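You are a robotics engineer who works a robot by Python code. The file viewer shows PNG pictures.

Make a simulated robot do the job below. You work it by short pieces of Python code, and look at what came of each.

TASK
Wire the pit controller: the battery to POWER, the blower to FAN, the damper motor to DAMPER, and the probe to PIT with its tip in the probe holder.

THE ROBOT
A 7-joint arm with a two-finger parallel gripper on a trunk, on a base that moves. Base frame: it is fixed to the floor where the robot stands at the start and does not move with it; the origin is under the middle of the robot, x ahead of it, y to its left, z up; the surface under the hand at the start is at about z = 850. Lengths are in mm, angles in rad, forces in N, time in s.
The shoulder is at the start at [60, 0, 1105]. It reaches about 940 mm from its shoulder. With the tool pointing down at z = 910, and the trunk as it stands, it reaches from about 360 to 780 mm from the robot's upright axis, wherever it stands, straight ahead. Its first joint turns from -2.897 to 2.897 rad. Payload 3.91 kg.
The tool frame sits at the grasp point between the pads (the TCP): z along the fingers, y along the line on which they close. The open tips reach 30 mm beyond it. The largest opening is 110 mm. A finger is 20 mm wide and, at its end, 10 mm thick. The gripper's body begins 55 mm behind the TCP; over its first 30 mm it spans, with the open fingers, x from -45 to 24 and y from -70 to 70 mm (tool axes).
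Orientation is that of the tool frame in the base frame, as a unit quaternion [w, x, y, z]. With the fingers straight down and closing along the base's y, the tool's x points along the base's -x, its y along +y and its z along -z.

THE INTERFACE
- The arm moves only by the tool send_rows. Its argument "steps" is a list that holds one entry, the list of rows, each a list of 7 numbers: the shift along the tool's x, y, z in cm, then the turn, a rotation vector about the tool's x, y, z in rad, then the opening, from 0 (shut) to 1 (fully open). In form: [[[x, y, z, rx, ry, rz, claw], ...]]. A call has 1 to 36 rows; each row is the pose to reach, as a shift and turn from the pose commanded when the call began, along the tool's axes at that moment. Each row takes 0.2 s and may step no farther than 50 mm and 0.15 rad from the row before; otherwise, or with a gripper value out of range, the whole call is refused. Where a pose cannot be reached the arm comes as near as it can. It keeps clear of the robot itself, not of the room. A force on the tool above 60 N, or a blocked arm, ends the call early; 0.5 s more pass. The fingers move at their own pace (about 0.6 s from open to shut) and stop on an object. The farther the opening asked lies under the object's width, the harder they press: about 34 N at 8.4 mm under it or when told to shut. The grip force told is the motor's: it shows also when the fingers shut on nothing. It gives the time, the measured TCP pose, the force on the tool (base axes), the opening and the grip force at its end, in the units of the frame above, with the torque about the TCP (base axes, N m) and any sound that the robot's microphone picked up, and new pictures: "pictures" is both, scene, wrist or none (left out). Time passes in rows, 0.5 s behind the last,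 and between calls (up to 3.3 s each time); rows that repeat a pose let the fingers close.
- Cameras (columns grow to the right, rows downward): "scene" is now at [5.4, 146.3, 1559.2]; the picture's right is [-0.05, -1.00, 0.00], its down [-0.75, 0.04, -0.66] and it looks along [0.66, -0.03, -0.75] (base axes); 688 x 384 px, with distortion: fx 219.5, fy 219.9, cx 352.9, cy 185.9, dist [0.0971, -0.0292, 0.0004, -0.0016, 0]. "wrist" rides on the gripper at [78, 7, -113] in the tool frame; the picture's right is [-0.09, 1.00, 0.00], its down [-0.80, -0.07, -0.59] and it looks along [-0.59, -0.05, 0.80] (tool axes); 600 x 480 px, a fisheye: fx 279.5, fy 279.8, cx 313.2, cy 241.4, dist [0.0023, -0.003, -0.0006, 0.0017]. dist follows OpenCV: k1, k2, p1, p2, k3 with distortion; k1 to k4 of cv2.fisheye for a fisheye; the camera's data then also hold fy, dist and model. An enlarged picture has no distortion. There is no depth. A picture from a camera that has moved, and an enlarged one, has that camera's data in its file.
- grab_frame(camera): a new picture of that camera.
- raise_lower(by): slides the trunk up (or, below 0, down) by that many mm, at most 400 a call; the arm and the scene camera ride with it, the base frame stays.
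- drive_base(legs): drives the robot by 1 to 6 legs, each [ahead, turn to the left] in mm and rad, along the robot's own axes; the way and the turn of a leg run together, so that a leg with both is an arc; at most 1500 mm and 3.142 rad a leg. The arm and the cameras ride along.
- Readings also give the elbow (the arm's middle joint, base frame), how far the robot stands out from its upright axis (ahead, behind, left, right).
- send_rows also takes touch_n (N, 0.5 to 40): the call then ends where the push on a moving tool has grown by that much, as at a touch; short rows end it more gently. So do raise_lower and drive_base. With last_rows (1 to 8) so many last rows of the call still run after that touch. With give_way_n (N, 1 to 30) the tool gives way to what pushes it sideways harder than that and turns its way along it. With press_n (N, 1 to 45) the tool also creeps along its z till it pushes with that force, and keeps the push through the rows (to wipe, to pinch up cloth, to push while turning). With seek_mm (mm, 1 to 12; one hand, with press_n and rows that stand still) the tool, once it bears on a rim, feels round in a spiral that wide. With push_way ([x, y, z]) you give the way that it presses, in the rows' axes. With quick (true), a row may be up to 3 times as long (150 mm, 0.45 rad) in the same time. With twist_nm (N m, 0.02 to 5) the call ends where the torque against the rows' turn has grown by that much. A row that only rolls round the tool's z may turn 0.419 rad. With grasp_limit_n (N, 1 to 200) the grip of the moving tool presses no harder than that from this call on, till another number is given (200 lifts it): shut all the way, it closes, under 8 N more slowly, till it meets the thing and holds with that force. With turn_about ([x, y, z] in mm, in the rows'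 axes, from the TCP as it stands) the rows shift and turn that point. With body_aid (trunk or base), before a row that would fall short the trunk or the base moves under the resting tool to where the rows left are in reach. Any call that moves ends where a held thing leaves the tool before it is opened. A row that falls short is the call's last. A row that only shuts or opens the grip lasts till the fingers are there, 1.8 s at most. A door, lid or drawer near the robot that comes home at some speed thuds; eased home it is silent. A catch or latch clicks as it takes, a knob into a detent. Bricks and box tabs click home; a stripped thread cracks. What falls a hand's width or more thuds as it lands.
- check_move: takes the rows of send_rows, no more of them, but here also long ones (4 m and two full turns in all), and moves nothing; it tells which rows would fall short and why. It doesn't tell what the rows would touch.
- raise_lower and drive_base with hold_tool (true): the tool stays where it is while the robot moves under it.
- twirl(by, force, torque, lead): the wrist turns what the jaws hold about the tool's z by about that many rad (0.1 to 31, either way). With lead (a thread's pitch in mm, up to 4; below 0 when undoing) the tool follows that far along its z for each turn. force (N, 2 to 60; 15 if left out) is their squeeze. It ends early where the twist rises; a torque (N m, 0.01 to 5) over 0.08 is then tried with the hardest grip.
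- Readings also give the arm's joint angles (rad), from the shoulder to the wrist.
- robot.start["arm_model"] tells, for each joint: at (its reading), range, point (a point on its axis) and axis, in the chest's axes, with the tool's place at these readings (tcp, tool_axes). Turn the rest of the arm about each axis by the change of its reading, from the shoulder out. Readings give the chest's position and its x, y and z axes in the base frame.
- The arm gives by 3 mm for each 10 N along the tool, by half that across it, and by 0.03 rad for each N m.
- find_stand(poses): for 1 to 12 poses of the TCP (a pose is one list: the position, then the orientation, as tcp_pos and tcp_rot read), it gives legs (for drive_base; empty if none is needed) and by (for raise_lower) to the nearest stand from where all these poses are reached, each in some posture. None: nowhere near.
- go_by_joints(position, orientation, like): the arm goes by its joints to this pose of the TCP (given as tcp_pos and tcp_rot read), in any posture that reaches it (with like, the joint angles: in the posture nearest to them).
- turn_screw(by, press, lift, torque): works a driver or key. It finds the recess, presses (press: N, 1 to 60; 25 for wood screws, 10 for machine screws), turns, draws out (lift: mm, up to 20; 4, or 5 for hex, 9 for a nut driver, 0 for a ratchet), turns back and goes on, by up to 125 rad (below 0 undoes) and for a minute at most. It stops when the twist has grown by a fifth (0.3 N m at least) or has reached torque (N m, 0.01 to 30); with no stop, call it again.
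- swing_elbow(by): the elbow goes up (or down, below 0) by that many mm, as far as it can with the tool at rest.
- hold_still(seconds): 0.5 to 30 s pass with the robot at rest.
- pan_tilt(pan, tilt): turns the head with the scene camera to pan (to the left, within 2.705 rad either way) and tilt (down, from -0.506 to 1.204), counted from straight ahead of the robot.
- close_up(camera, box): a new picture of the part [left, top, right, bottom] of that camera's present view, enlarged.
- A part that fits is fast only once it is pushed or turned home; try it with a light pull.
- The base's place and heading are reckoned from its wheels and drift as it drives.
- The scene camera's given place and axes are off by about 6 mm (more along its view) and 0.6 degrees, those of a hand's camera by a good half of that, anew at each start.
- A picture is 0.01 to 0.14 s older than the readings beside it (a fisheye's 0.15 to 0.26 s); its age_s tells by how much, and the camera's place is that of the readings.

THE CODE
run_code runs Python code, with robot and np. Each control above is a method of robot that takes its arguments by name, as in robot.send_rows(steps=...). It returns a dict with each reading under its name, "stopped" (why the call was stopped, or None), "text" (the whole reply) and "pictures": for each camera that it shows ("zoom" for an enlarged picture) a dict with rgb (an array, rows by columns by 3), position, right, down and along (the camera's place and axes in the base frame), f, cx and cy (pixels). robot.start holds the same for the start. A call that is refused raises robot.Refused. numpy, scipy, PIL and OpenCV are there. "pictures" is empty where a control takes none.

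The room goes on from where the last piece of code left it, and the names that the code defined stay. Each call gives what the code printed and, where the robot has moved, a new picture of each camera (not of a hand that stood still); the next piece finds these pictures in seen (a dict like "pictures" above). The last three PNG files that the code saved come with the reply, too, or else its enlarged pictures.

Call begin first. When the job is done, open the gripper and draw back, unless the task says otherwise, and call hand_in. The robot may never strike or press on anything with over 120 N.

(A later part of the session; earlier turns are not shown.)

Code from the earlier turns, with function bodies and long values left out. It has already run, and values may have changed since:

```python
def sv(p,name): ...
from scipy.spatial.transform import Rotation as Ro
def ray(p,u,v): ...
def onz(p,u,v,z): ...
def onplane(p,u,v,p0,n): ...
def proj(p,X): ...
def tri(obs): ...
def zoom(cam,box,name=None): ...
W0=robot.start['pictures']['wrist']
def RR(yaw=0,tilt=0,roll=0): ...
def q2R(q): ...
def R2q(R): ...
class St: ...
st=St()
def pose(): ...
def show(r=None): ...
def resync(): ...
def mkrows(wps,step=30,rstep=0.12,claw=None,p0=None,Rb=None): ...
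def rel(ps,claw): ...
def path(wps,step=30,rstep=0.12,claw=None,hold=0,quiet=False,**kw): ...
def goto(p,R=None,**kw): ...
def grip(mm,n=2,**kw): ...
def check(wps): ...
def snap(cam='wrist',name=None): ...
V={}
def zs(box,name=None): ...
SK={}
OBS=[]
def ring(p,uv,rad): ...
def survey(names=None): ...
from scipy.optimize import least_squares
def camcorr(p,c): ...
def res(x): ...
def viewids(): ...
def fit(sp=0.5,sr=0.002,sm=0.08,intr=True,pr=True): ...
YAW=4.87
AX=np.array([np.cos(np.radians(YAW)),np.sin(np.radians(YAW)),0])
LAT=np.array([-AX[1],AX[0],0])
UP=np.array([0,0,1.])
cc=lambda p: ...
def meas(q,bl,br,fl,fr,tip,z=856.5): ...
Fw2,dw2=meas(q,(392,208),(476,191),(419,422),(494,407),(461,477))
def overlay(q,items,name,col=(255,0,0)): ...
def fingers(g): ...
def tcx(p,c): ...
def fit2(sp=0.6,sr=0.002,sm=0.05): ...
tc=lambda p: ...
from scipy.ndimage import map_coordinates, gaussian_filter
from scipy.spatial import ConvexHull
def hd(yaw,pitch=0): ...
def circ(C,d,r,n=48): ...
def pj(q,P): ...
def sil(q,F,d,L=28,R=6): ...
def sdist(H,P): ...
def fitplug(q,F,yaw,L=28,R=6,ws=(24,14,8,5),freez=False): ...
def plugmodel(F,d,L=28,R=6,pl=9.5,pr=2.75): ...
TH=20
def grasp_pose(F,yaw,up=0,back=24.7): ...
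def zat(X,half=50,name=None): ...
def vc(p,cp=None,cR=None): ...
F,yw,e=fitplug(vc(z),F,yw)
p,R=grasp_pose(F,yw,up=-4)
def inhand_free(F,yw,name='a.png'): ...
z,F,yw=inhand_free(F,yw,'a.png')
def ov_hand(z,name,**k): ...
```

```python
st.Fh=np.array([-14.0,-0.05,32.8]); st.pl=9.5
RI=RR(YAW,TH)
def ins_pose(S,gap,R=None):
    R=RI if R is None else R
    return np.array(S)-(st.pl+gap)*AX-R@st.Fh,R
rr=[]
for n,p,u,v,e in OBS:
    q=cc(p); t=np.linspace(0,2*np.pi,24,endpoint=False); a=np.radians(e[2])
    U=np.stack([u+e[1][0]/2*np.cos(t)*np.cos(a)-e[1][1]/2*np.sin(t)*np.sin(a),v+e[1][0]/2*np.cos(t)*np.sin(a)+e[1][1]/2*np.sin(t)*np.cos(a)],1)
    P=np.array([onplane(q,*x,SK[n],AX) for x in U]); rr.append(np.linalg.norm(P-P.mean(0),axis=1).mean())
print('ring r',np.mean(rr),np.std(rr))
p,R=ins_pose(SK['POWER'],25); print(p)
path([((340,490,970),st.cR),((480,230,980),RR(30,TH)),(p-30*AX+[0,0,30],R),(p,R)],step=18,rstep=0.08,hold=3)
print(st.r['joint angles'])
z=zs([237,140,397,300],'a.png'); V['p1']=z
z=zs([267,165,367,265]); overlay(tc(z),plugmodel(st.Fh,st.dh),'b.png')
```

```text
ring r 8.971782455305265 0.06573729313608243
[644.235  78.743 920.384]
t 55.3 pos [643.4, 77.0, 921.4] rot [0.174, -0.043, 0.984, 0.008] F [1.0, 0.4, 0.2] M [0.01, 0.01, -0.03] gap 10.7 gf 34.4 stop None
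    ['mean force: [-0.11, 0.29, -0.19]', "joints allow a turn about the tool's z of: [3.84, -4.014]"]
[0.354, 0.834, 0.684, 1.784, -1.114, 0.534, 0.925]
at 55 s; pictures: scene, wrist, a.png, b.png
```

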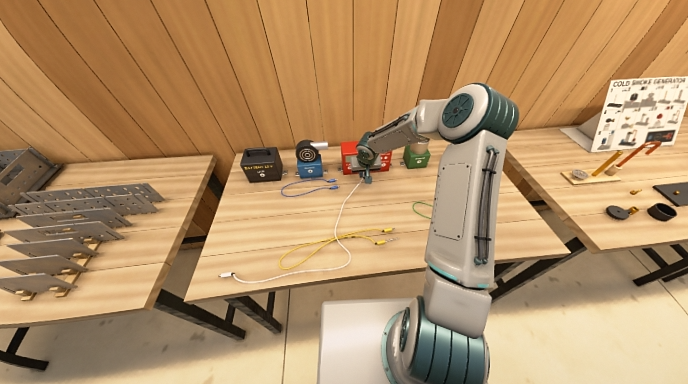

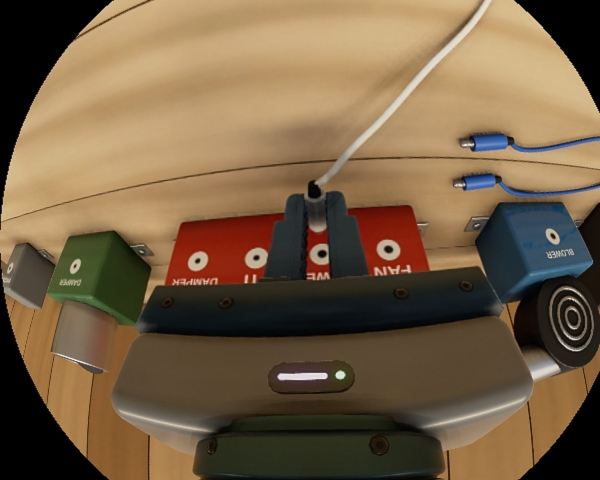

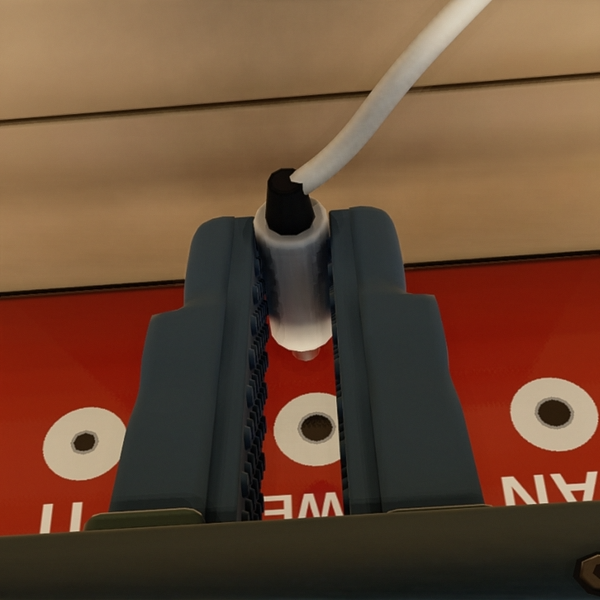

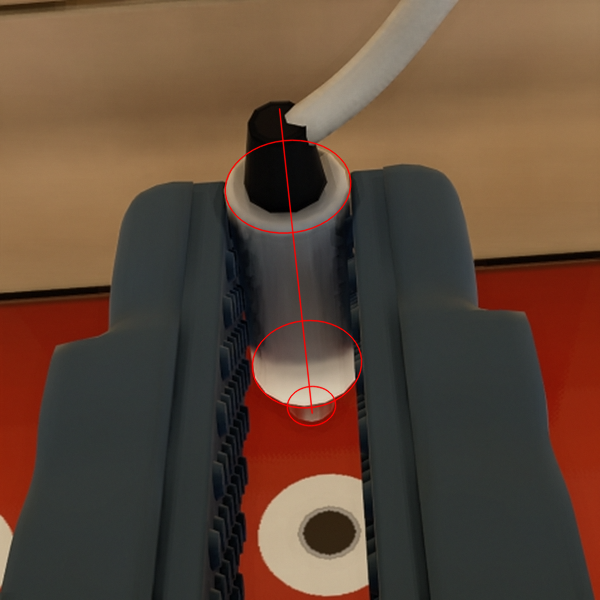

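```python
ZB=[267,165,367,265]; ZREF=V['h1']
def finger_ok(q,P):
    # pixel points of q -> reference zoom; true where between the fingers or well outside
    U=np.stack([(P[:,0]-q['cx'])/q['f']*ZREF['f']+ZREF['cx'],(P[:,1]-q['cy'])/q['f']*ZREF['f']+ZREF['cy']],1)
    dg=(st.r['finger_gap']-10.7)/2*11
    l=252+(U[:,1]-340)*(238-252)/260-dg; r=357+(U[:,1]-330)*13/270+dg
    return (U[:,0]>l+6)&(U[:,0]<r-6),U
def fitring(q,S0,n,mask=True,rin=None,prior=1.0,plugmask=True,ws=(30,14,6,4)):
    g=gaussian_filter(q['rgb'].astype(float).min(2),0.8); S=np.array(S0,float); H=sil(q,st.cp+st.cR@st.Fh,st.cR@st.dh) if plugmask else None
    if plugmask:
        Fp=st.cp+st.cR@st.Fh; d=st.cR@st.dh; uv=pj(q,np.r_[circ(Fp,d,2.9),circ(Fp+st.pl*d,d,2.9)]); H2=uv[ConvexHull(uv).vertices]
    for w in ws:
        P=pj(q,circ(S,n,9,181))[:-1]; T=np.roll(P,-1,0)-np.roll(P,1,0); T/=np.linalg.norm(T,axis=1)[:,None]; Nn=np.stack([T[:,1],-T[:,0]],1)
        Nn*=np.sign(((P-P.mean(0))*Nn).sum(1))[:,None]
        o=np.arange(-w,w+.1,.25); Q=P[:,None]+o[None,:,None]*Nn[:,None]
        val=map_coordinates(g,[Q[...,1],Q[...,0]],order=1,mode='nearest'); gr=-np.gradient(val,axis=1)*4
        k=gr.argmax(1); EP=Q[np.arange(len(P)),k]; ok=(gr.max(1)>8)&(EP.min(1)>2)&(EP.max(1)<597)
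        if mask: ok&=finger_ok(q,EP)[0]
        if plugmask: ok&=(sdist(H,EP)>8)&(sdist(H2,EP)>8)
        EP=EP[ok]; D=np.outer((EP[:,0]-q['cx'])/q['f'],q['right'])+np.outer((EP[:,1]-q['cy'])/q['f'],q['down'])+q['along']
        def res(S):
            X=q['position']+D*(((S-q['position'])@n)/(D@n))[:,None]
            return np.r_[(np.linalg.norm(X-S,axis=1)-9)/0.1]
        s=least_squares(lambda S:np.r_[np.arcsinh(res(S)*3/w)*w/3/3,(S-S0)@n/prior],S); S=s.x
    return S,len(EP),float(np.median(np.abs(res(S)))*0.1)
def sockerr(name,out='a.png',box=None,prior=1.0):
    z=zs(box or [267,190,367,290]); q=vc(z)
    tp,tR=pose(); Sg=st.cp+st.cR@(tR.T@(SK[name]-tp))
    zc=cc(z); Sg2=q['position']+np.stack([q['right'],q['down'],q['along']],1)@(np.stack([zc['right'],zc['down'],zc['along']],0)@(SK[name]-zc['position']))
    S,n,e=fitring(q,(Sg+Sg2)/2,AX,prior=prior)
    Fp=st.cp+st.cR@st.Fh; d=st.cR@st.dh; tip=Fp+st.pl*d
    f=lambda X:np.array([(X-tip)@AX,(X-tip)@LAT,(X-tip)[2]])
    print('socket-tip (ahead,left,up): ring',f(S),n,round(e,3),'| tcp',f(Sg),'cam',f(Sg2))
    if out: overlay(q,[circ(S,AX,9),circ(S,AX,0.3)]+plugmodel(Fp,d,pl=st.pl,pr=st.pr),out)
    st.z=z
    return S,f(S)
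st.pr=2.75
S,e=sockerr('POWER')
for nb in ('FAN',):
    z=zat(SK[nb],45); q=vc(z); Sn=fitring(q,S+(SK[nb]-SK['POWER']),AX,mask=False,plugmask=False,prior=10); print(nb,Sn,Sn[0]-(SK[nb]-SK['POWER'])-S)
goto(st.cp+(e[0]-7)*AX+e[1]*LAT+e[2]*UP,None,step=5,hold=3)
S,e=sockerr('POWER','b.png')
```

```text
socket-tip (ahead,left,up): ring [25.236  0.512  0.927] 117 0.034 | tcp [25.956  1.507 -1.091] cam [26.105  1.479  0.112]
FAN (array([699.802, 134.016, 894.806]), 180, 0.0357470416880723) [ 1.    -0.136 -0.532]
t 56.8 pos [660.1, 79.8, 921.8] rot [0.174, -0.043, 0.984, 0.008] F [-0.7, -0.1, 0.2] M [-0.01, 0.0, 0.0] gap 10.7 gf 34.0 stop None
    ['mean force: [-0.05, -0.08, -0.33]', "joints allow a turn about the tool's z of: [3.84, -4.014]"]
socket-tip (ahead,left,up): ring [ 8.226 -0.789 -0.123] 56 0.032 | tcp [ 9.075  0.176 -1.473] cam [ 8.662 -1.074 -0.737]
at 57 s; pictures: scene, wrist, a.png, b.png
```

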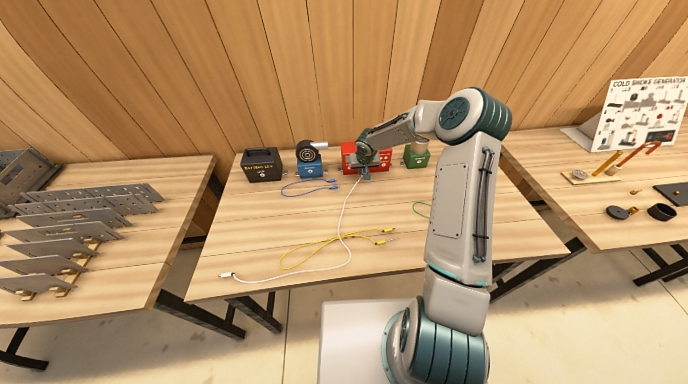

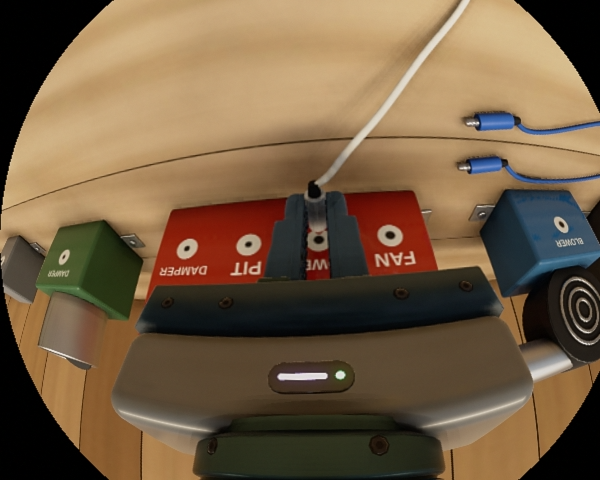

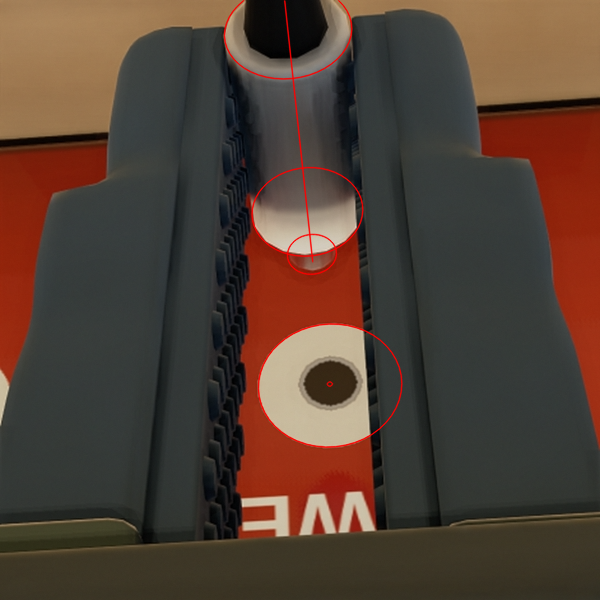

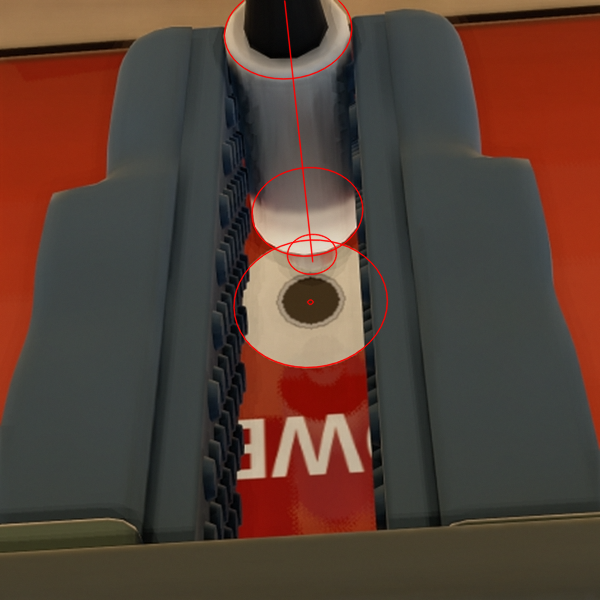

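```python
goto(st.cp+(e[0]-3)*AX+e[1]*LAT+(e[2]-0.2)*UP,None,step=2,hold=3)
S,e=sockerr('POWER','a.png')
if abs(e[1])<1 and abs(e[2])<1.2:
    p0=st.cp.copy(); t0=pose()[0]
    path([(st.cp+1.5*AX+0.7*e[1]*LAT+0.7*e[2]*UP,None),(st.cp+(e[0]+st.pl+2)*AX+0.7*e[1]*LAT+0.7*e[2]*UP,None)],step=0.6,touch_n=6)
    print('went',(pose()[0]-t0)@AX)
    S,e=sockerr('POWER','b.png')
```

```text
t 58.1 pos [666.1, 81.1, 922.1] rot [0.174, -0.043, 0.984, 0.008] F [0.1, -0.1, -0.6] M [-0.01, 0.0, 0.01] gap 10.7 gf 33.8 stop None
    ['mean force: [-0.02, 0.07, -0.26]', "joints allow a turn about the tool's z of: [3.84, -4.014]"]
socket-tip (ahead,left,up): ring [ 3.161 -0.194 -0.737] 43 0.031 | tcp [ 2.984 -0.595 -1.766] cam [ 3.331  0.073 -0.99 ]
t 62.5 pos [673.2, 79.9, 920.9] rot [0.171, -0.043, 0.984, 0.006] F [-0.8, -0.3, 1.6] M [-0.04, -0.02, -0.01] gap 10.7 gf 33.7 stop stopped in row 20: the force on the tool changed by as much as was asked; the commanded pose now lies on the row's line, as far along as the tool got
    ["joints allow a turn about the tool's z of: [3.84, -3.84]", "stopped in row 20: the force on the tool changed by as much as was asked; the commanded pose now lies on the row's line, as far along as the tool got"]
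went 6.972493903509159
socket-tip (ahead,left,up): ring [-3.763 -0.061 -0.049] 40 0.028 | tcp [-3.827  1.331 -0.358] cam [-3.739 -0.415  0.103]
at 63 s; pictures: scene, wrist, a.png, b.png
```

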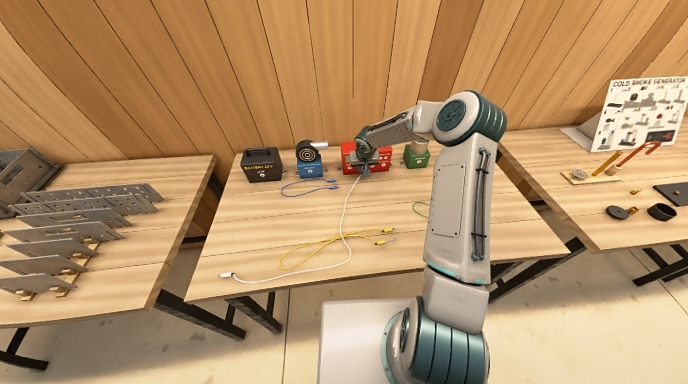

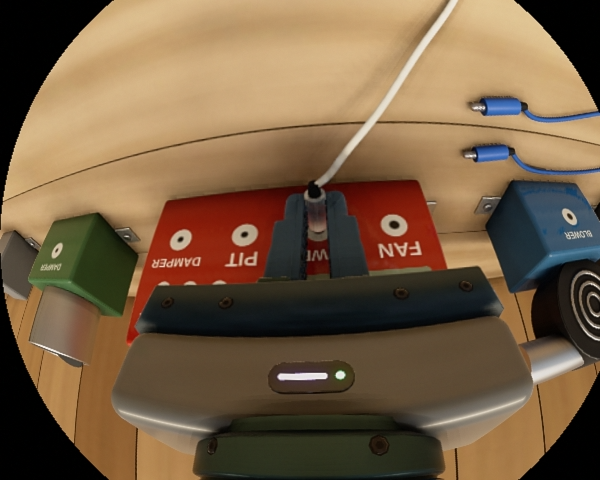

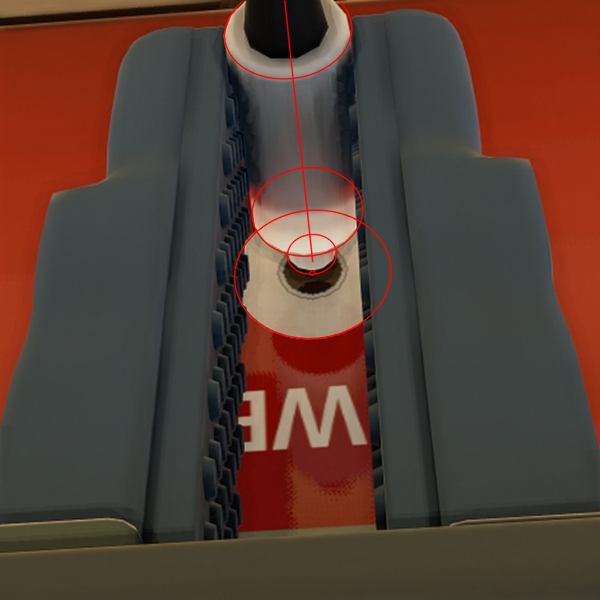

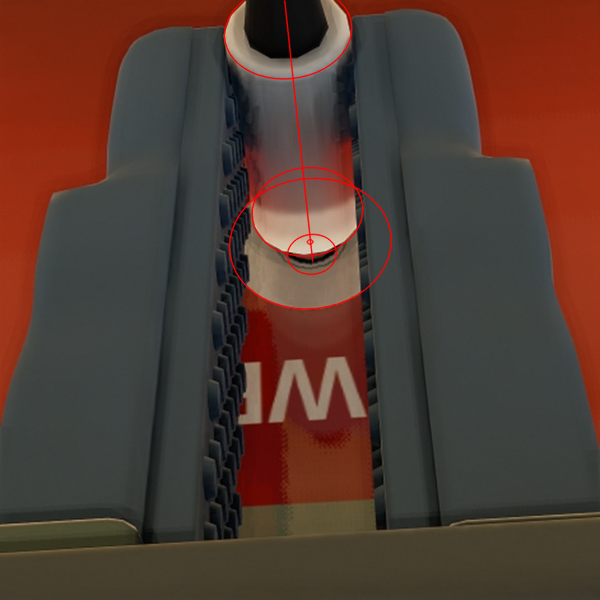

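```python
def mf():
    for l in st.r['text'].split('\n'):
        if l.startswith('mean force'): return np.array(eval(l.split(':')[1]))
    return np.array(st.r['force'])
def extras():
    return [l for l in st.r['text'].split('\n') if not l.startswith(('t:','tcp_','force:','moment','finger_gap','grasp_force','joint angles','elbow','trunk travel','robot x','stands out','chest','head pan','joints allow','mean force'))]
def push(name,n,d=1.5,fmax=20):
    for i in range(n):
        goto(st.cp+d*AX,None,step=0.75,hold=2,quiet=True); f=mf()
        print(i,'F',np.round([f@AX,f@LAT,f[2]],1),'M',st.r['moment'],extras(),end=' ')
        S,e=sockerr(name,'a.png')
        if -f@AX>fmax or st.r['stopped']: break
push('POWER',9)
```

```text
0 F [-5.  -0.1  0.3] M [-0.03, 0.13, 0.01] [] socket-tip (ahead,left,up): ring [-3.336 -0.073 -0.325] 40 0.032 | tcp [-3.83   1.39  -0.371] cam [-2.895  0.264 -1.216]
1 F [-7.  -1.1  0.8] M [-0.03, 0.1, -0.02] [] socket-tip (ahead,left,up): ring [-4.31  -0.062  0.105] 39 0.03 | tcp [-4.196  1.271 -0.413] cam [-4.439 -0.445  0.974]
2 F [-9.2 -1.2  1.2] M [-0.06, 0.24, 0.0] [] socket-tip (ahead,left,up): ring [-5.918 -0.033  0.729] 39 0.031 | tcp [-6.493  0.762 -1.256] cam [-5.38  -0.041 -0.284]
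3 F [-11.   -1.    1.2] M [-0.08, 0.25, -0.06] [] socket-tip (ahead,left,up): ring [-6.199 -0.085  0.466] 38 0.031 | tcp [-5.728  0.801  0.509] cam [-6.719 -0.129  0.349]
4 F [-9.2 -0.7  0.8] M [0.01, 0.22, 0.0] [] socket-tip (ahead,left,up): ring [-8.915 -0.091  0.545] 23 0.005 | tcp [-8.991  0.108 -0.802] cam [-8.833  0.201 -1.346]
5 F [-9.  -0.9  0.6] M [0.02, 0.18, 0.0] ['heard: snap'] socket-tip (ahead,left,up): ring [-8.98  -0.152 -0.343] 17 0.017 | tcp [-7.925  1.923 -1.105] cam [-10.036   0.049  -0.158]
!! off by 6.2112909033839525 0.004627186021699546
6 F [-12.3  -0.6   1.8] M [-0.03, 0.23, -0.04] [] socket-tip (ahead,left,up): ring [-8.818 -0.168 -0.672] 16 0.016 | tcp [-8.128  2.028 -1.088] cam [-9.515 -0.303 -0.819]
!! off by 7.609033423163114 0.006226580288712542
7 F [-15.1  -0.7   1.1] M [-0.03, 0.32, -0.04] [] socket-tip (ahead,left,up): ring [-9.366 -0.146 -0.318] 16 0.015 | tcp [-8.183  2.053 -1.146] cam [-10.549   0.573   1.13 ]
!! off by 9.008707490693844 0.01113704694987831
8 F [-19.7  -0.3   1.3] M [-0.03, 0.36, -0.06] [] socket-tip (ahead,left,up): ring [-9.101 -0.165 -0.539] 14 0.028 | tcp [-8.115  2.076 -1.089] cam [-10.085  -0.307   1.236]
at 71 s; pictures: scene, wrist, a.png
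```

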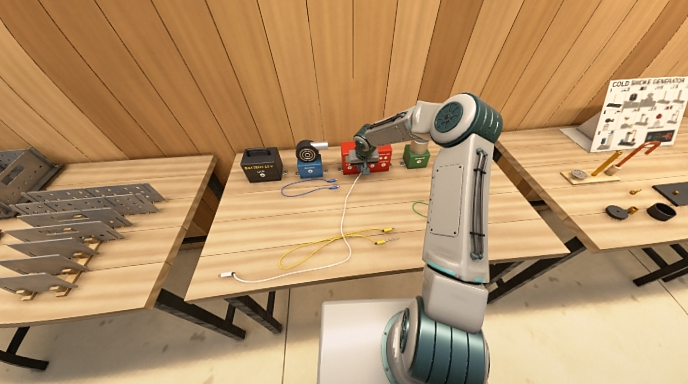

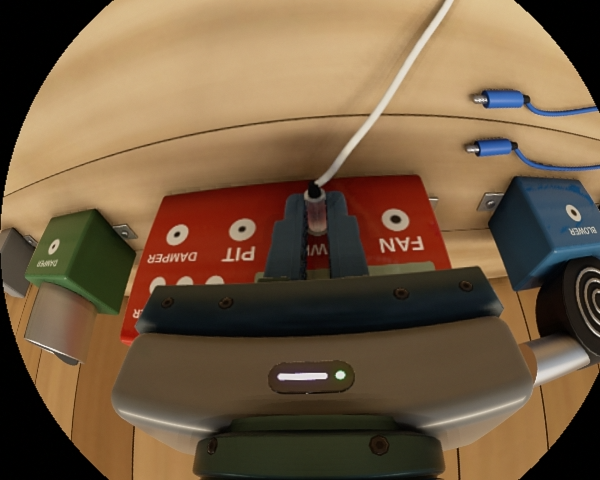

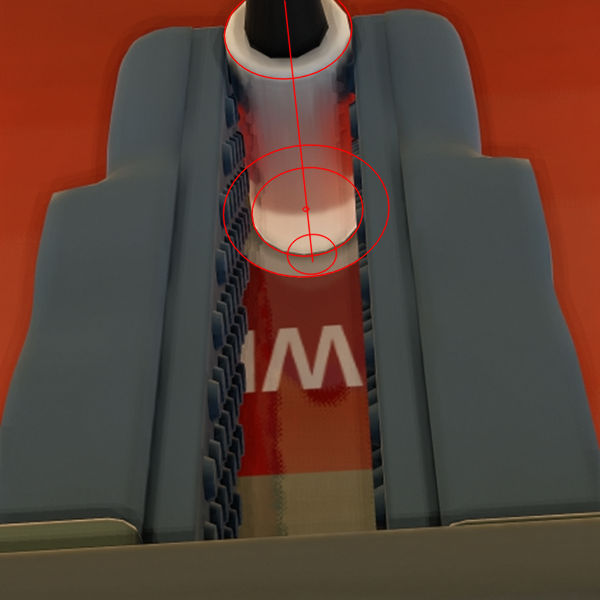

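```python
import io,contextlib
def mv(d,hold=2,step=1.0):
    with contextlib.redirect_stdout(io.StringIO()):
        goto(st.cp+d,None,step=step,hold=hold,quiet=True)
    f=mf(); return np.array([f@AX,f@LAT,f[2]])
def relieve(target=0.0,n=8):
    f=mf(); f=np.array([f@AX,f@LAT,f[2]])
    for i in range(n):
        er=f[0]-target
        if abs(er)<0.8: break
        f=mv(np.clip(er*0.3,-4,1.5)*AX+np.clip(f[1]*0.15,-1,1)*LAT+np.clip(f[2]*0.15,-1,1)*UP,hold=3); print('F',f.round(1),st.r['tcp_pos'],extras())
relieve(0); relieve(2.5); S,e=sockerr('POWER','a.png'); relieve(-0.5)
```

```text
F [-12.4  -1.4   1. ] [677.7, 79.7, 921.7] []
F [-3.1 -0.   0.3] [677.5, 79.6, 921.5] []
F [ 0.3  1.7 -2.5] [677.4, 79.5, 921.5] []
F [ 2.4  0.8 -2. ] [677.4, 79.6, 921.4] []
socket-tip (ahead,left,up): ring [-8.923 -0.144 -0.506] 17 0.028 | tcp [-8.2    1.996 -1.06 ] cam [-9.646  1.209  0.243]
F [ 2.3 -0.3  0. ] [677.3, 79.6, 921.3] []
F [ 0.3 -0.3  0.5] [677.3, 79.6, 921.4] []
F [-2.3 -0.3  0.8] [677.4, 79.6, 921.5] []
F [-0.8 -0.1 -0.2] [677.3, 79.6, 921.4] []
at 79 s; pictures: scene, wrist, a.png
```

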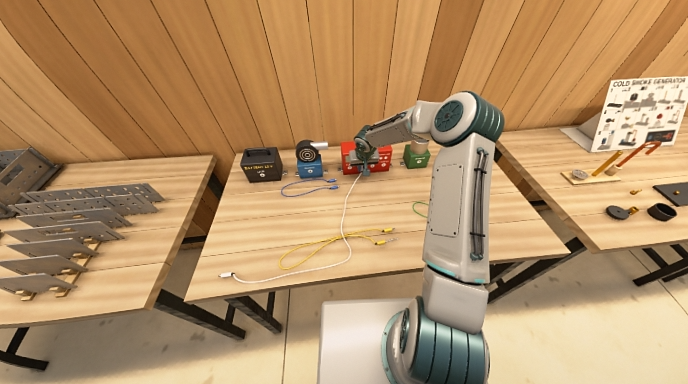

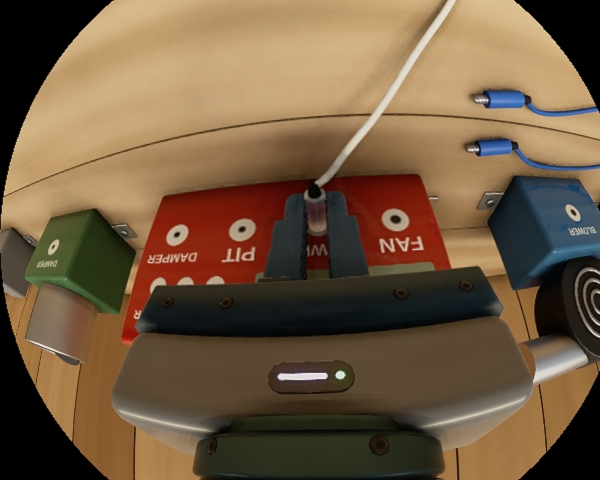

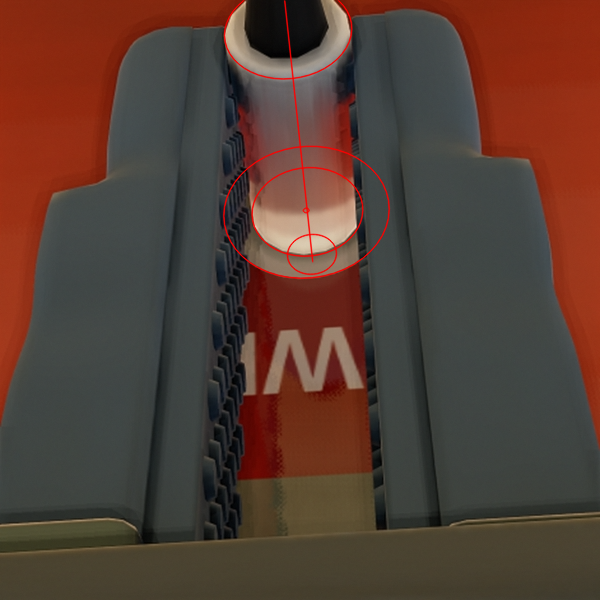

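```python
def release():
    grip(16,2,quiet=True); grip(26,2,quiet=True)
    path([(st.cp-20*st.cR[:,2],None),(st.cp-65*st.cR[:,2]-20*AX,None)],step=8,hold=2)
def offs():
    p,R=pose(); print('meas-cmd',p-st.cp,Ro.from_matrix(R@st.cR.T).as_rotvec()*1000)
release(); offs()
z=zat(SK['POWER']-15*AX,60,'a.png')
resync()
p,R=grasp_pose(Fw2,96,up=25)
path([((480,230,1000),RR(30,TH)),((300,480,980),R),(p,R)],step=30,hold=3); offs()
z=zat(np.r_[Fw2[:2],856]-14*hd(96)); F,yw,e=fitplug(cc(z),np.r_[Fw2[:2],856],96); print(F,yw,e)
overlay(cc(z),plugmodel(F,hd(yw)),'b.png')
s4=zoom('scene',[200,130,450,300],'c.png')
```

```text
t 83.7 pos [638.1, 78.6, 982.1] rot [0.174, -0.043, 0.984, 0.006] F [-0.1, 0.3, 0.4] M [-0.01, 0.02, -0.02] gap 25.6 gf 0.0 stop None
    ['mean force: [-0.07, -0.15, 0.2]', "joints allow a turn about the tool's z of: [3.84, -4.014]"]
meas-cmd [1.113 1.679 0.076] [ 0.258 -5.905 -0.036]
t 88.8 pos [282.7, 511.6, 907.5] rot [-0.119, 0.731, -0.659, -0.129] F [0.0, 0.6, 0.1] M [-0.01, 0.0, -0.04] gap 25.6 gf 0.1 stop None
    ['mean force: [-0.37, 0.1, -0.4]', "joints allow a turn about the tool's z of: [4.538, -3.316]"]
meas-cmd [-0.382 -0.049  0.889] [ 4.239 -3.538 -1.913]
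[279.836 536.818 856.   ] 96.10600062963617 0.4911880354741467
at 89 s; pictures: scene, wrist, a.png, b.png, c.png
```

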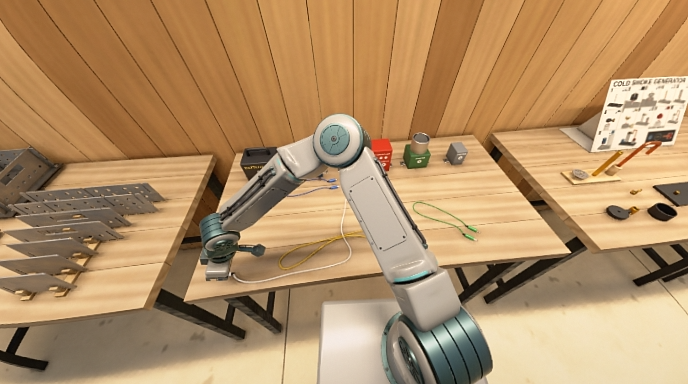

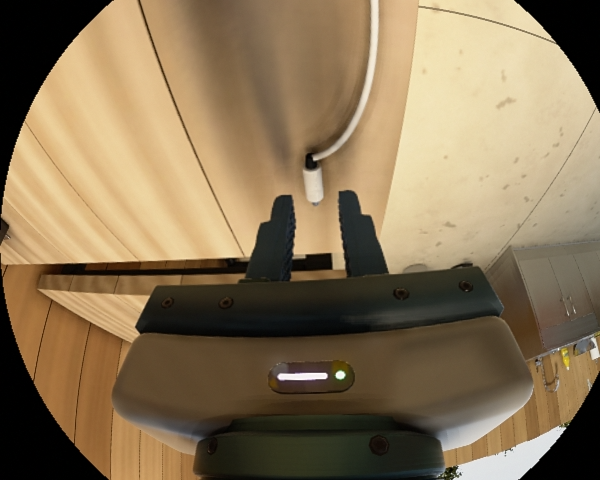

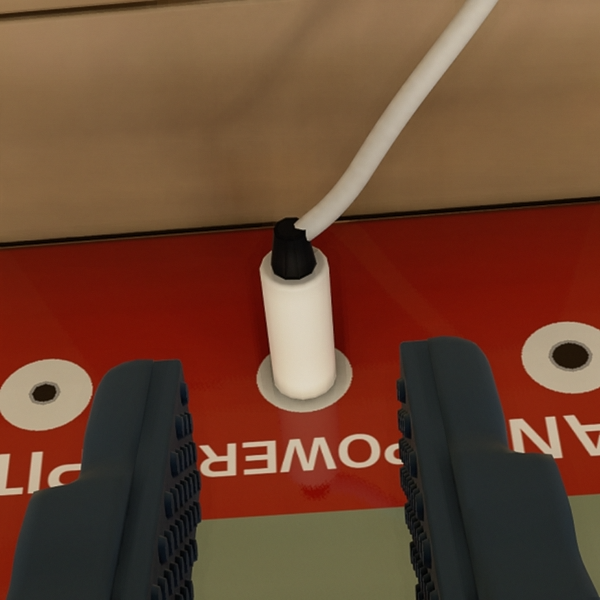

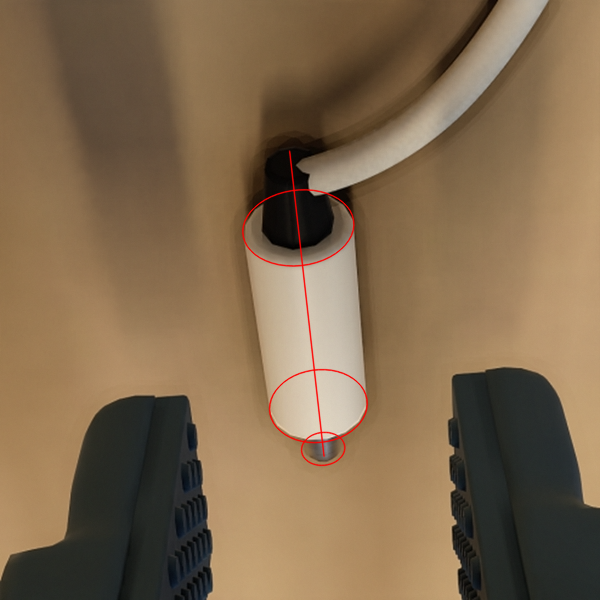

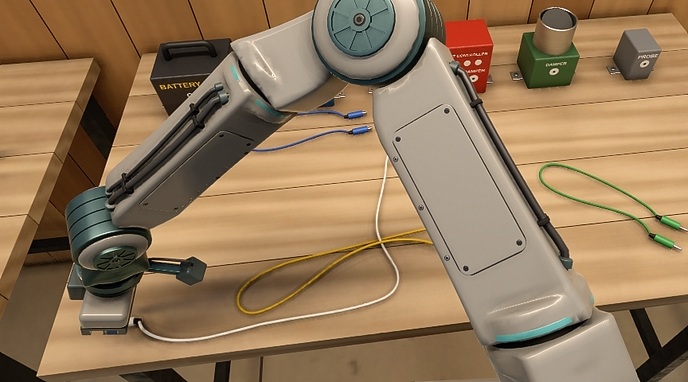

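```python
def ln(p,pts,z=852): 
    P=np.array([onz(p,*a,z) for a in pts]); return np.linalg.norm(np.diff(P,axis=0),axis=1).sum()
print('yellow',ln(cc(W0),[(203,131),(220,131),(260,120),(310,102),(360,89),(395,74),(414,63),(417,50),(408,40),(392,39),(370,49),(340,70),(310,90),(280,104),(250,110),(225,107),(215,100)]))
print('white',ln(cc(W0),[(488,70),(478,59),(460,58),(430,63),(400,71),(360,76),(320,82),(290,82),(272,74),(272,56),(295,42),(340,33),(390,28),(440,24),(470,30),(485,40),(488,47)]))
def touchmove(d,tn,step=0.6):
    p0=st.cp.copy(); R0_=st.cR.copy(); m0=pose()[0]
    with contextlib.redirect_stdout(io.StringIO()):
        goto(p0+d,None,step=step,touch_n=tn)
    u=d/np.linalg.norm(d); went=(pose()[0]-m0)@u
    if st.r['stopped']: st.cp=p0+u*went; st.cR=R0_
    print('touch: went',round(went,1),'pos',st.r['tcp_pos'],'F',st.r['force'],extras())
    return went
def center(F,yw,L=28,R=6,back=24.7,out=None,half=50):
    z=zat(F-L/2*hd(yw),half); q=vc(z)
    Fc,ywc,e=fitplug(cc(z),F,yw,L,R)
    # carry the fit over to the commanded frame by the camera's own axes
    zc=cc(z); A=np.stack([q['right'],q['down'],q['along']],1)@np.stack([zc['right'],zc['down'],zc['along']],0)
    Fv=q['position']+A@(Fc-zc['position']); dv=A@hd(ywc); ywv=np.degrees(np.arctan2(dv[1],dv[0]))
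    print('plug',Fc,round(ywc,1),'fit',round(e,2),'cmd frame',Fv,round(ywv,1))
    if out: overlay(zc,plugmodel(Fc,hd(ywc),L,R,st.pl,st.pr),out)
    return Fc,ywc,Fv,ywv
def descend(F,yw,L=28,R=6,back=24.7):
    Fc,ywc,Fv,ywv=center(F,yw,L,R)
    p,Rg=grasp_pose(Fv,ywv,up=6,back=back); p[2]+=Fv[2]-F[2]; goto(p,Rg,step=8,hold=2,quiet=True)
    Fc,ywc,Fv,ywv=center(Fc,ywc,L,R,out='a.png')
    p,Rg=grasp_pose(Fv,ywv,back=back); p[2]=st.cp[2]-1; goto(p,Rg,hold=1,quiet=True)
    touchmove(np.array([0,0,-10.]),3)
    z=zs(ZB); 
    return Fc,ywc
def inhand_touch(L=28,R=6,back=24.7,out='b.png'):
    # fingertips on the bench: the plug's axis is R over the lowest corner
    z=zs(ZB); q=vc(z); d=-st.cR[:,0].copy(); d[2]=0; yw=np.degrees(np.arctan2(d[1],d[0]))
    F=st.cp+back*hd(yw); F[2]=(st.cp+st.cR@[10,0,30])[2]+R-st.clear
    F,yw,e=fitplug(q,F,yw,L,R); d=hd(yw); F2=fitplug(q,F,yw,L,R,freez=True)
    a=(F-st.cp)@d; sd=(F-L/2*d-st.cp)@st.cR[:,1]
    print('ahead',round(a,2),'side',round(sd,2),'yawerr',round(np.degrees(np.arcsin(d@st.cR[:,1])),2),'fit',round(e,2),'free dz',round(F2[0][2]-F[2],2))
    st.Fh=st.cR.T@(F-st.cp); st.dh=st.cR.T@d
    overlay(q,plugmodel(F,d,L,R,st.pl,st.pr),out); return a,sd,d
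def close_lift(L=28,R=6,back=24.7,lift=40):
    st.clear=0; a,sd,d=inhand_touch(L,R,back)
    goto(st.cp+[0,0,0.8]+(a-back)*d+0.5*sd*st.cR[:,1],None,hold=2,quiet=True)
    st.clear=0.8; a,sd,d=inhand_touch(L,R,back)
    grip(2*R+1.5,2,quiet=True); grip(0,3)
    st.Fh[1]=-0.05; st.dh[1]=0; st.dh/=np.linalg.norm(st.dh)
    goto(st.cp+[0,0,lift],None,step=10,hold=2)
    z=zs(ZB); overlay(tc(z),plugmodel(st.Fh,st.dh,L,R,st.pl,st.pr),'c.png'); print(st.Fh,st.dh); st.zh=z
F,yw=descend(F,yw)
close_lift()
```

```text
yellow 747.3785304118082
white 769.2079023664076
plug [279.862 536.78  856.   ] 96.1 fit 0.5 cmd frame [281.967 536.172 855.746] 96.1
plug [280.822 538.685 855.999] 96.1 fit 0.48 cmd frame [280.764 536.553 855.635] 96.2
touch: went 4.4 pos [282.0, 512.2, 882.6] F [-0.3, -0.5, 0.9] ["stopped in row 14: the force on the tool changed by as much as was asked; the commanded pose now lies on the row's line, as far along as the tool got"]
ahead 25.18 side -1.04 yawerr 0.07 fit 0.5 free dz -0.31
ahead 25.17 side 0.05 yawerr 0.08 fit 0.5 free dz -0.29
t 96.3 pos [284.2, 512.1, 882.7] rot [-0.118, 0.732, -0.659, -0.129] F [0.2, -0.1, -0.1] M [0.02, -0.02, 0.02] gap 10.7 gf 34.2 stop None
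    ['mean force: [0.16, -0.17, 0.03]', "joints allow a turn about the tool's z of: [4.538, -3.316]"]
t 97.6 pos [283.7, 511.3, 921.0] rot [-0.119, 0.731, -0.659, -0.129] F [0.7, 1.0, 0.8] M [0.02, 0.01, 0.0] gap 10.7 gf 34.3 stop None
    ['mean force: [-0.08, -0.12, 0.05]', "joints allow a turn about the tool's z of: [4.538, -3.316]"]
[-14.617  -0.05   33.428] [-0.94   0.     0.342]
at 98 s; pictures: scene, wrist, a.png, b.png, c.png
```

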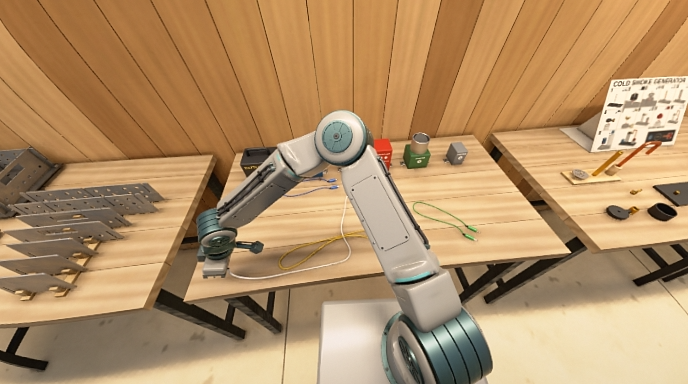

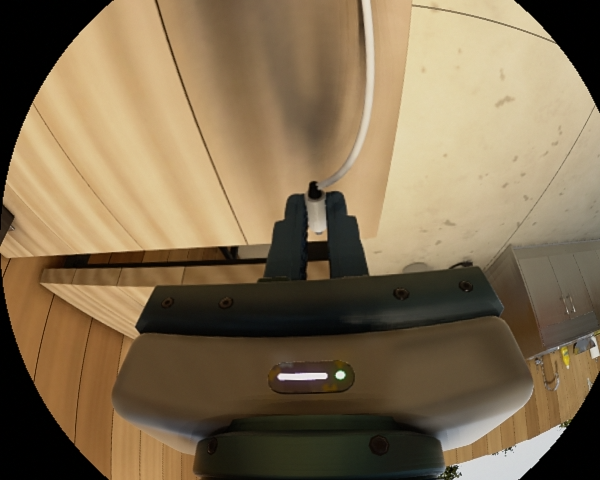

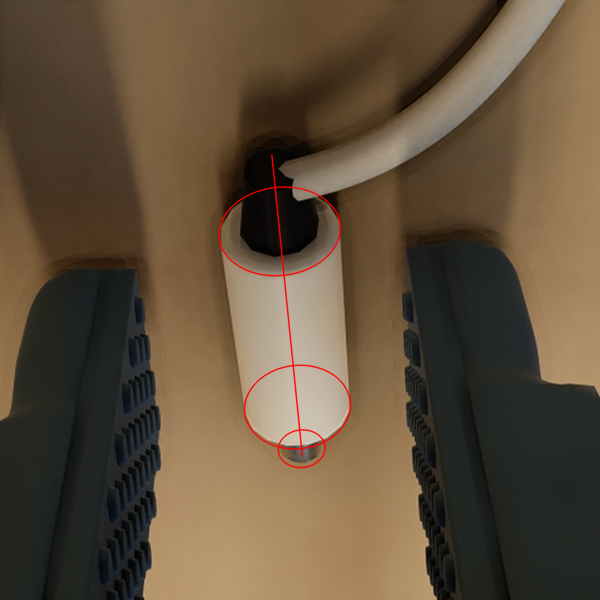

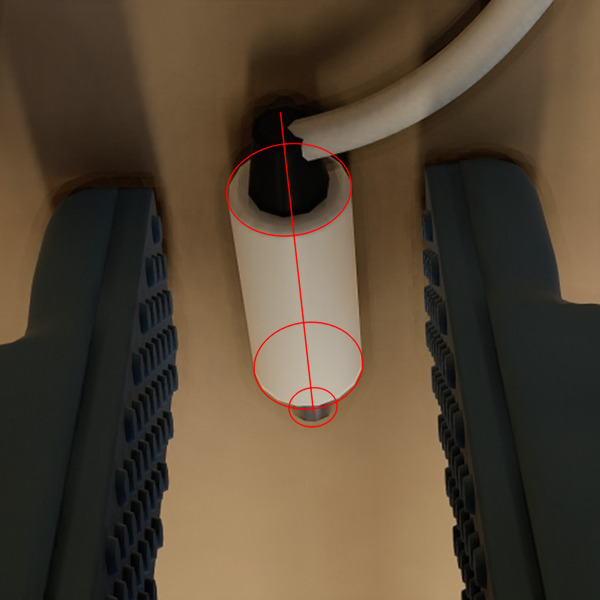

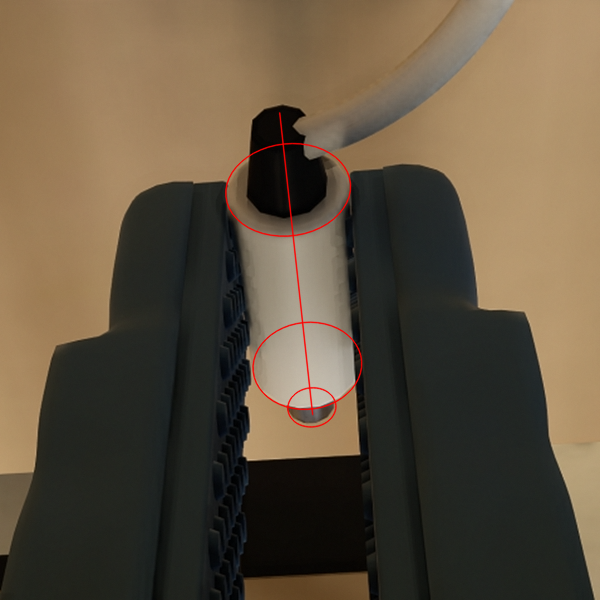

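```python
def approach(name,via=(),gap=22):
    p,R=ins_pose(SK[name],gap)
    check([(p,R),ins_pose(SK[name],-st.pl-10)])
    path(list(via)+[(p-30*AX+[0,0,25],R),(p,R)],step=18,rstep=0.08,hold=3); offs(); print(st.r['joint angles'])
    S,e=sockerr(name,'a.png')
    return e
def lineup(name,e,gaps=(8,3)):
    for g in gaps:
        goto(st.cp+(e[0]-g)*AX+e[1]*LAT+e[2]*UP,None,step=4,hold=3,quiet=True)
        S,e=sockerr(name,'b.png')
    return e
e=approach('batt',[((300,500,950),st.cR),((450,480,960),RR(40,TH))])
```

```text
every row is in reach
t 103.8 pos [612.4, 491.6, 920.9] rot [0.174, -0.04, 0.984, 0.009] F [-0.8, -0.5, 0.3] M [0.02, -0.01, -0.02] gap 10.7 gf 33.7 stop None
    ['mean force: [-0.13, -0.29, -0.35]', "joints allow a turn about the tool's z of: [2.443, -4.189]"]
meas-cmd [ 1.26  -0.902 -0.035] [ 3.872 -0.81  -3.073]
[-0.522, 1.183, 0.641, 0.951, -0.988, 1.004, 1.157]
socket-tip (ahead,left,up): ring [19.714  0.408  1.934] 118 0.032 | tcp [20.788  1.076 -0.032] cam [19.905  1.046  0.754]
at 104 s; pictures: scene, wrist, a.png
```

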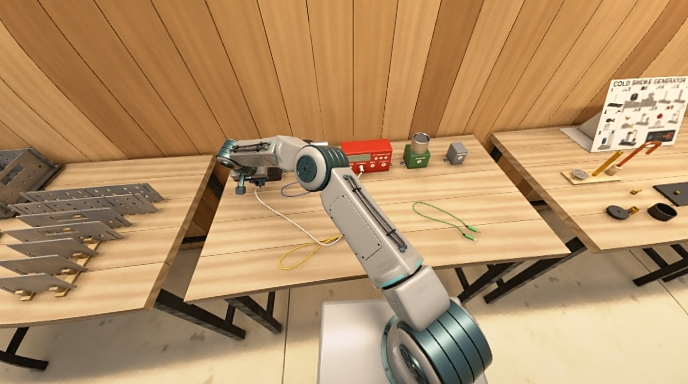

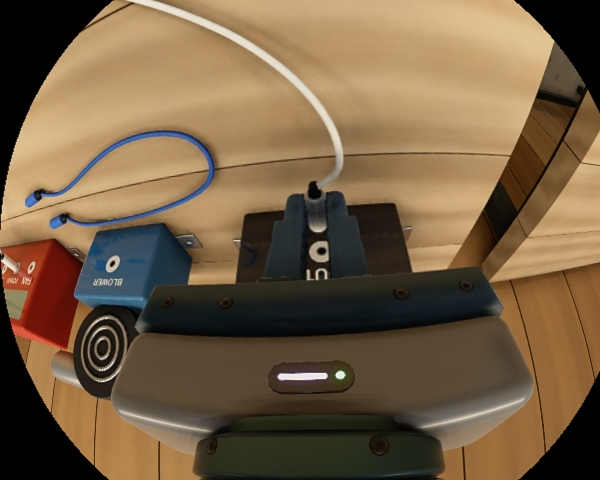

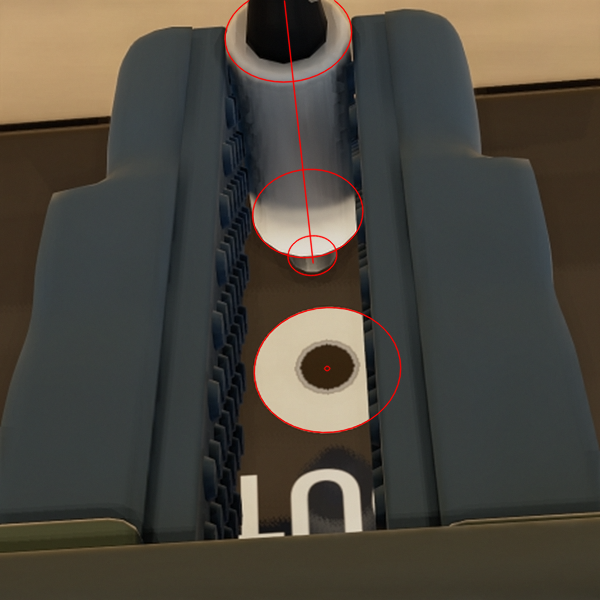

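```python
def feed(name,e,tn=6,extra=2):
    mv(1.0*AX+0.7*e[1]*LAT+0.7*e[2]*UP,hold=1)
    touchmove((e[0]+st.pl+extra-1)*AX,tn)
    S,e=sockerr(name,'b.png'); return e
def seat(name,n=14,d=1.5,fmax=19):
    snapd=False
    for i in range(n):
        f=mv(d*AX,step=0.75); ex=extras()
        with contextlib.redirect_stdout(io.StringIO()): S,e=sockerr(name,'c.png')
        print(i,'F',f.round(1),'e',e.round(1),st.r['tcp_pos'],ex)
        snapd|=any('snap' in x or 'click' in x for x in ex)
        if -f[0]>(14 if snapd else fmax) or st.r['stopped']: break
    return snapd
e=lineup('batt',e)
if abs(e[1])<1 and abs(e[2])<1.2:
    e=feed('batt',e)
    if e[0]<-2.5: ok=seat('batt'); print(ok)
```

```text
socket-tip (ahead,left,up): ring [10.008 -0.082  1.082] 67 0.029 | tcp [10.765 -0.01  -0.716] cam [10.48  -0.612  0.166]
socket-tip (ahead,left,up): ring [ 4.451  0.05  -1.641] 44 0.032 | tcp [ 4.8    0.675 -2.112] cam [ 4.083  0.62  -1.919]
at 106 s; pictures: scene, wrist, b.png
```

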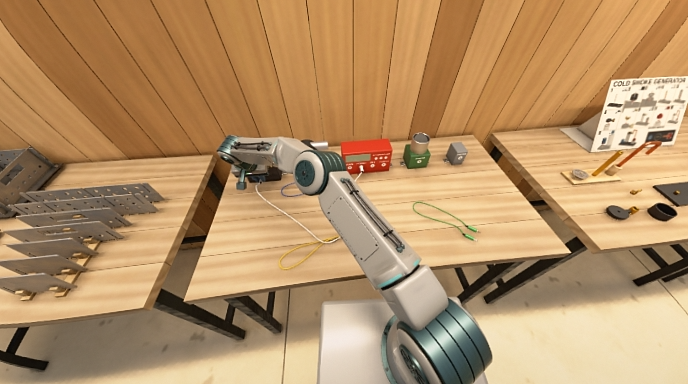

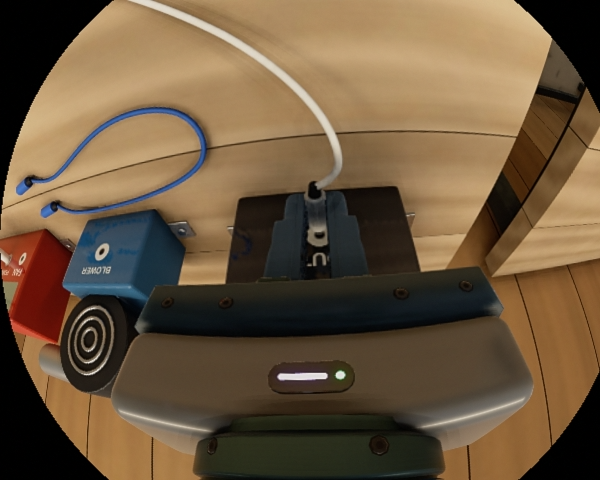

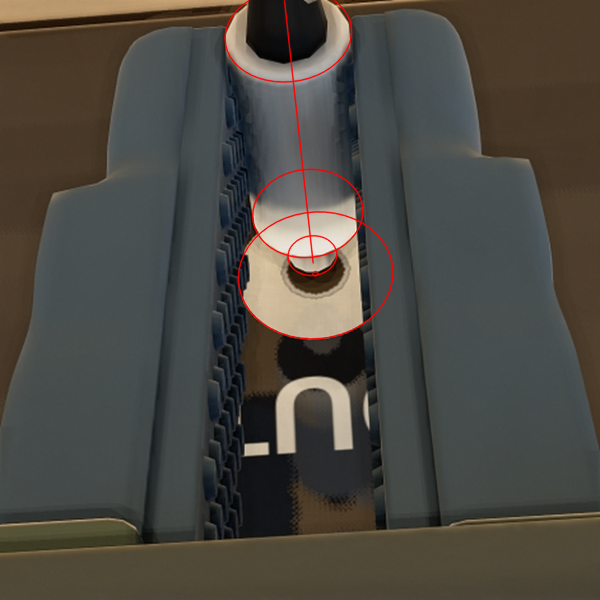

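```python
e=lineup('batt',e,gaps=(3,))
if abs(e[1])<1 and abs(e[2])<1.3:
    e=feed('batt',e)
    if e[0]<-2.5: ok=seat('batt'); print(ok)
```

```text
socket-tip (ahead,left,up): ring [ 2.743  0.054 -0.071] 44 0.03 | tcp [ 3.032  1.125 -1.012] cam [ 2.422  1.137 -0.389]
touch: went 6.1 pos [637.7, 493.4, 922.5] F [-1.2, -1.3, 0.5] ["stopped in row 16: the force on the tool changed by as much as was asked; the commanded pose now lies on the row's line, as far along as the tool got"]
socket-tip (ahead,left,up): ring [-4.898 -0.002  1.227] 40 0.03 | tcp [-4.576  1.346 -1.604] cam [-5.279 -0.09   0.436]
0 F [-4.1 -1.4 -0.8] e [-4.6 -0.   1. ] [637.9, 493.5, 922.7] []
1 F [-6.1 -1.2 -0. ] e [-4.9 -0.1  0.7] [638.0, 494.5, 922.0] []
2 F [-7.8 -1.4 -0. ] e [-6.7  0.   1.5] [640.4, 494.6, 920.0] []
3 F [-9.2 -2.6 -0.2] e [-6.3 -0.1  0.9] [639.7, 493.7, 921.5] []
4 F [-11.8  -4.    0.1] e [-6.2 -0.1  0.3] [640.2, 493.9, 921.6] []
5 F [-8.9 -2.6 -0.6] e [-10.   -0.1   0.8] [644.3, 494.4, 920.7] ['heard: snap']
6 F [-9.8 -3.6  0.6] e [-10.2  -0.2   0.3] [644.4, 494.4, 920.6] []
7 F [-14.1  -4.    0.7] e [-11.4  -0.1   1.1] [644.5, 494.4, 920.7] []
True
at 119 s; pictures: scene, wrist, b.png, c.png
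```

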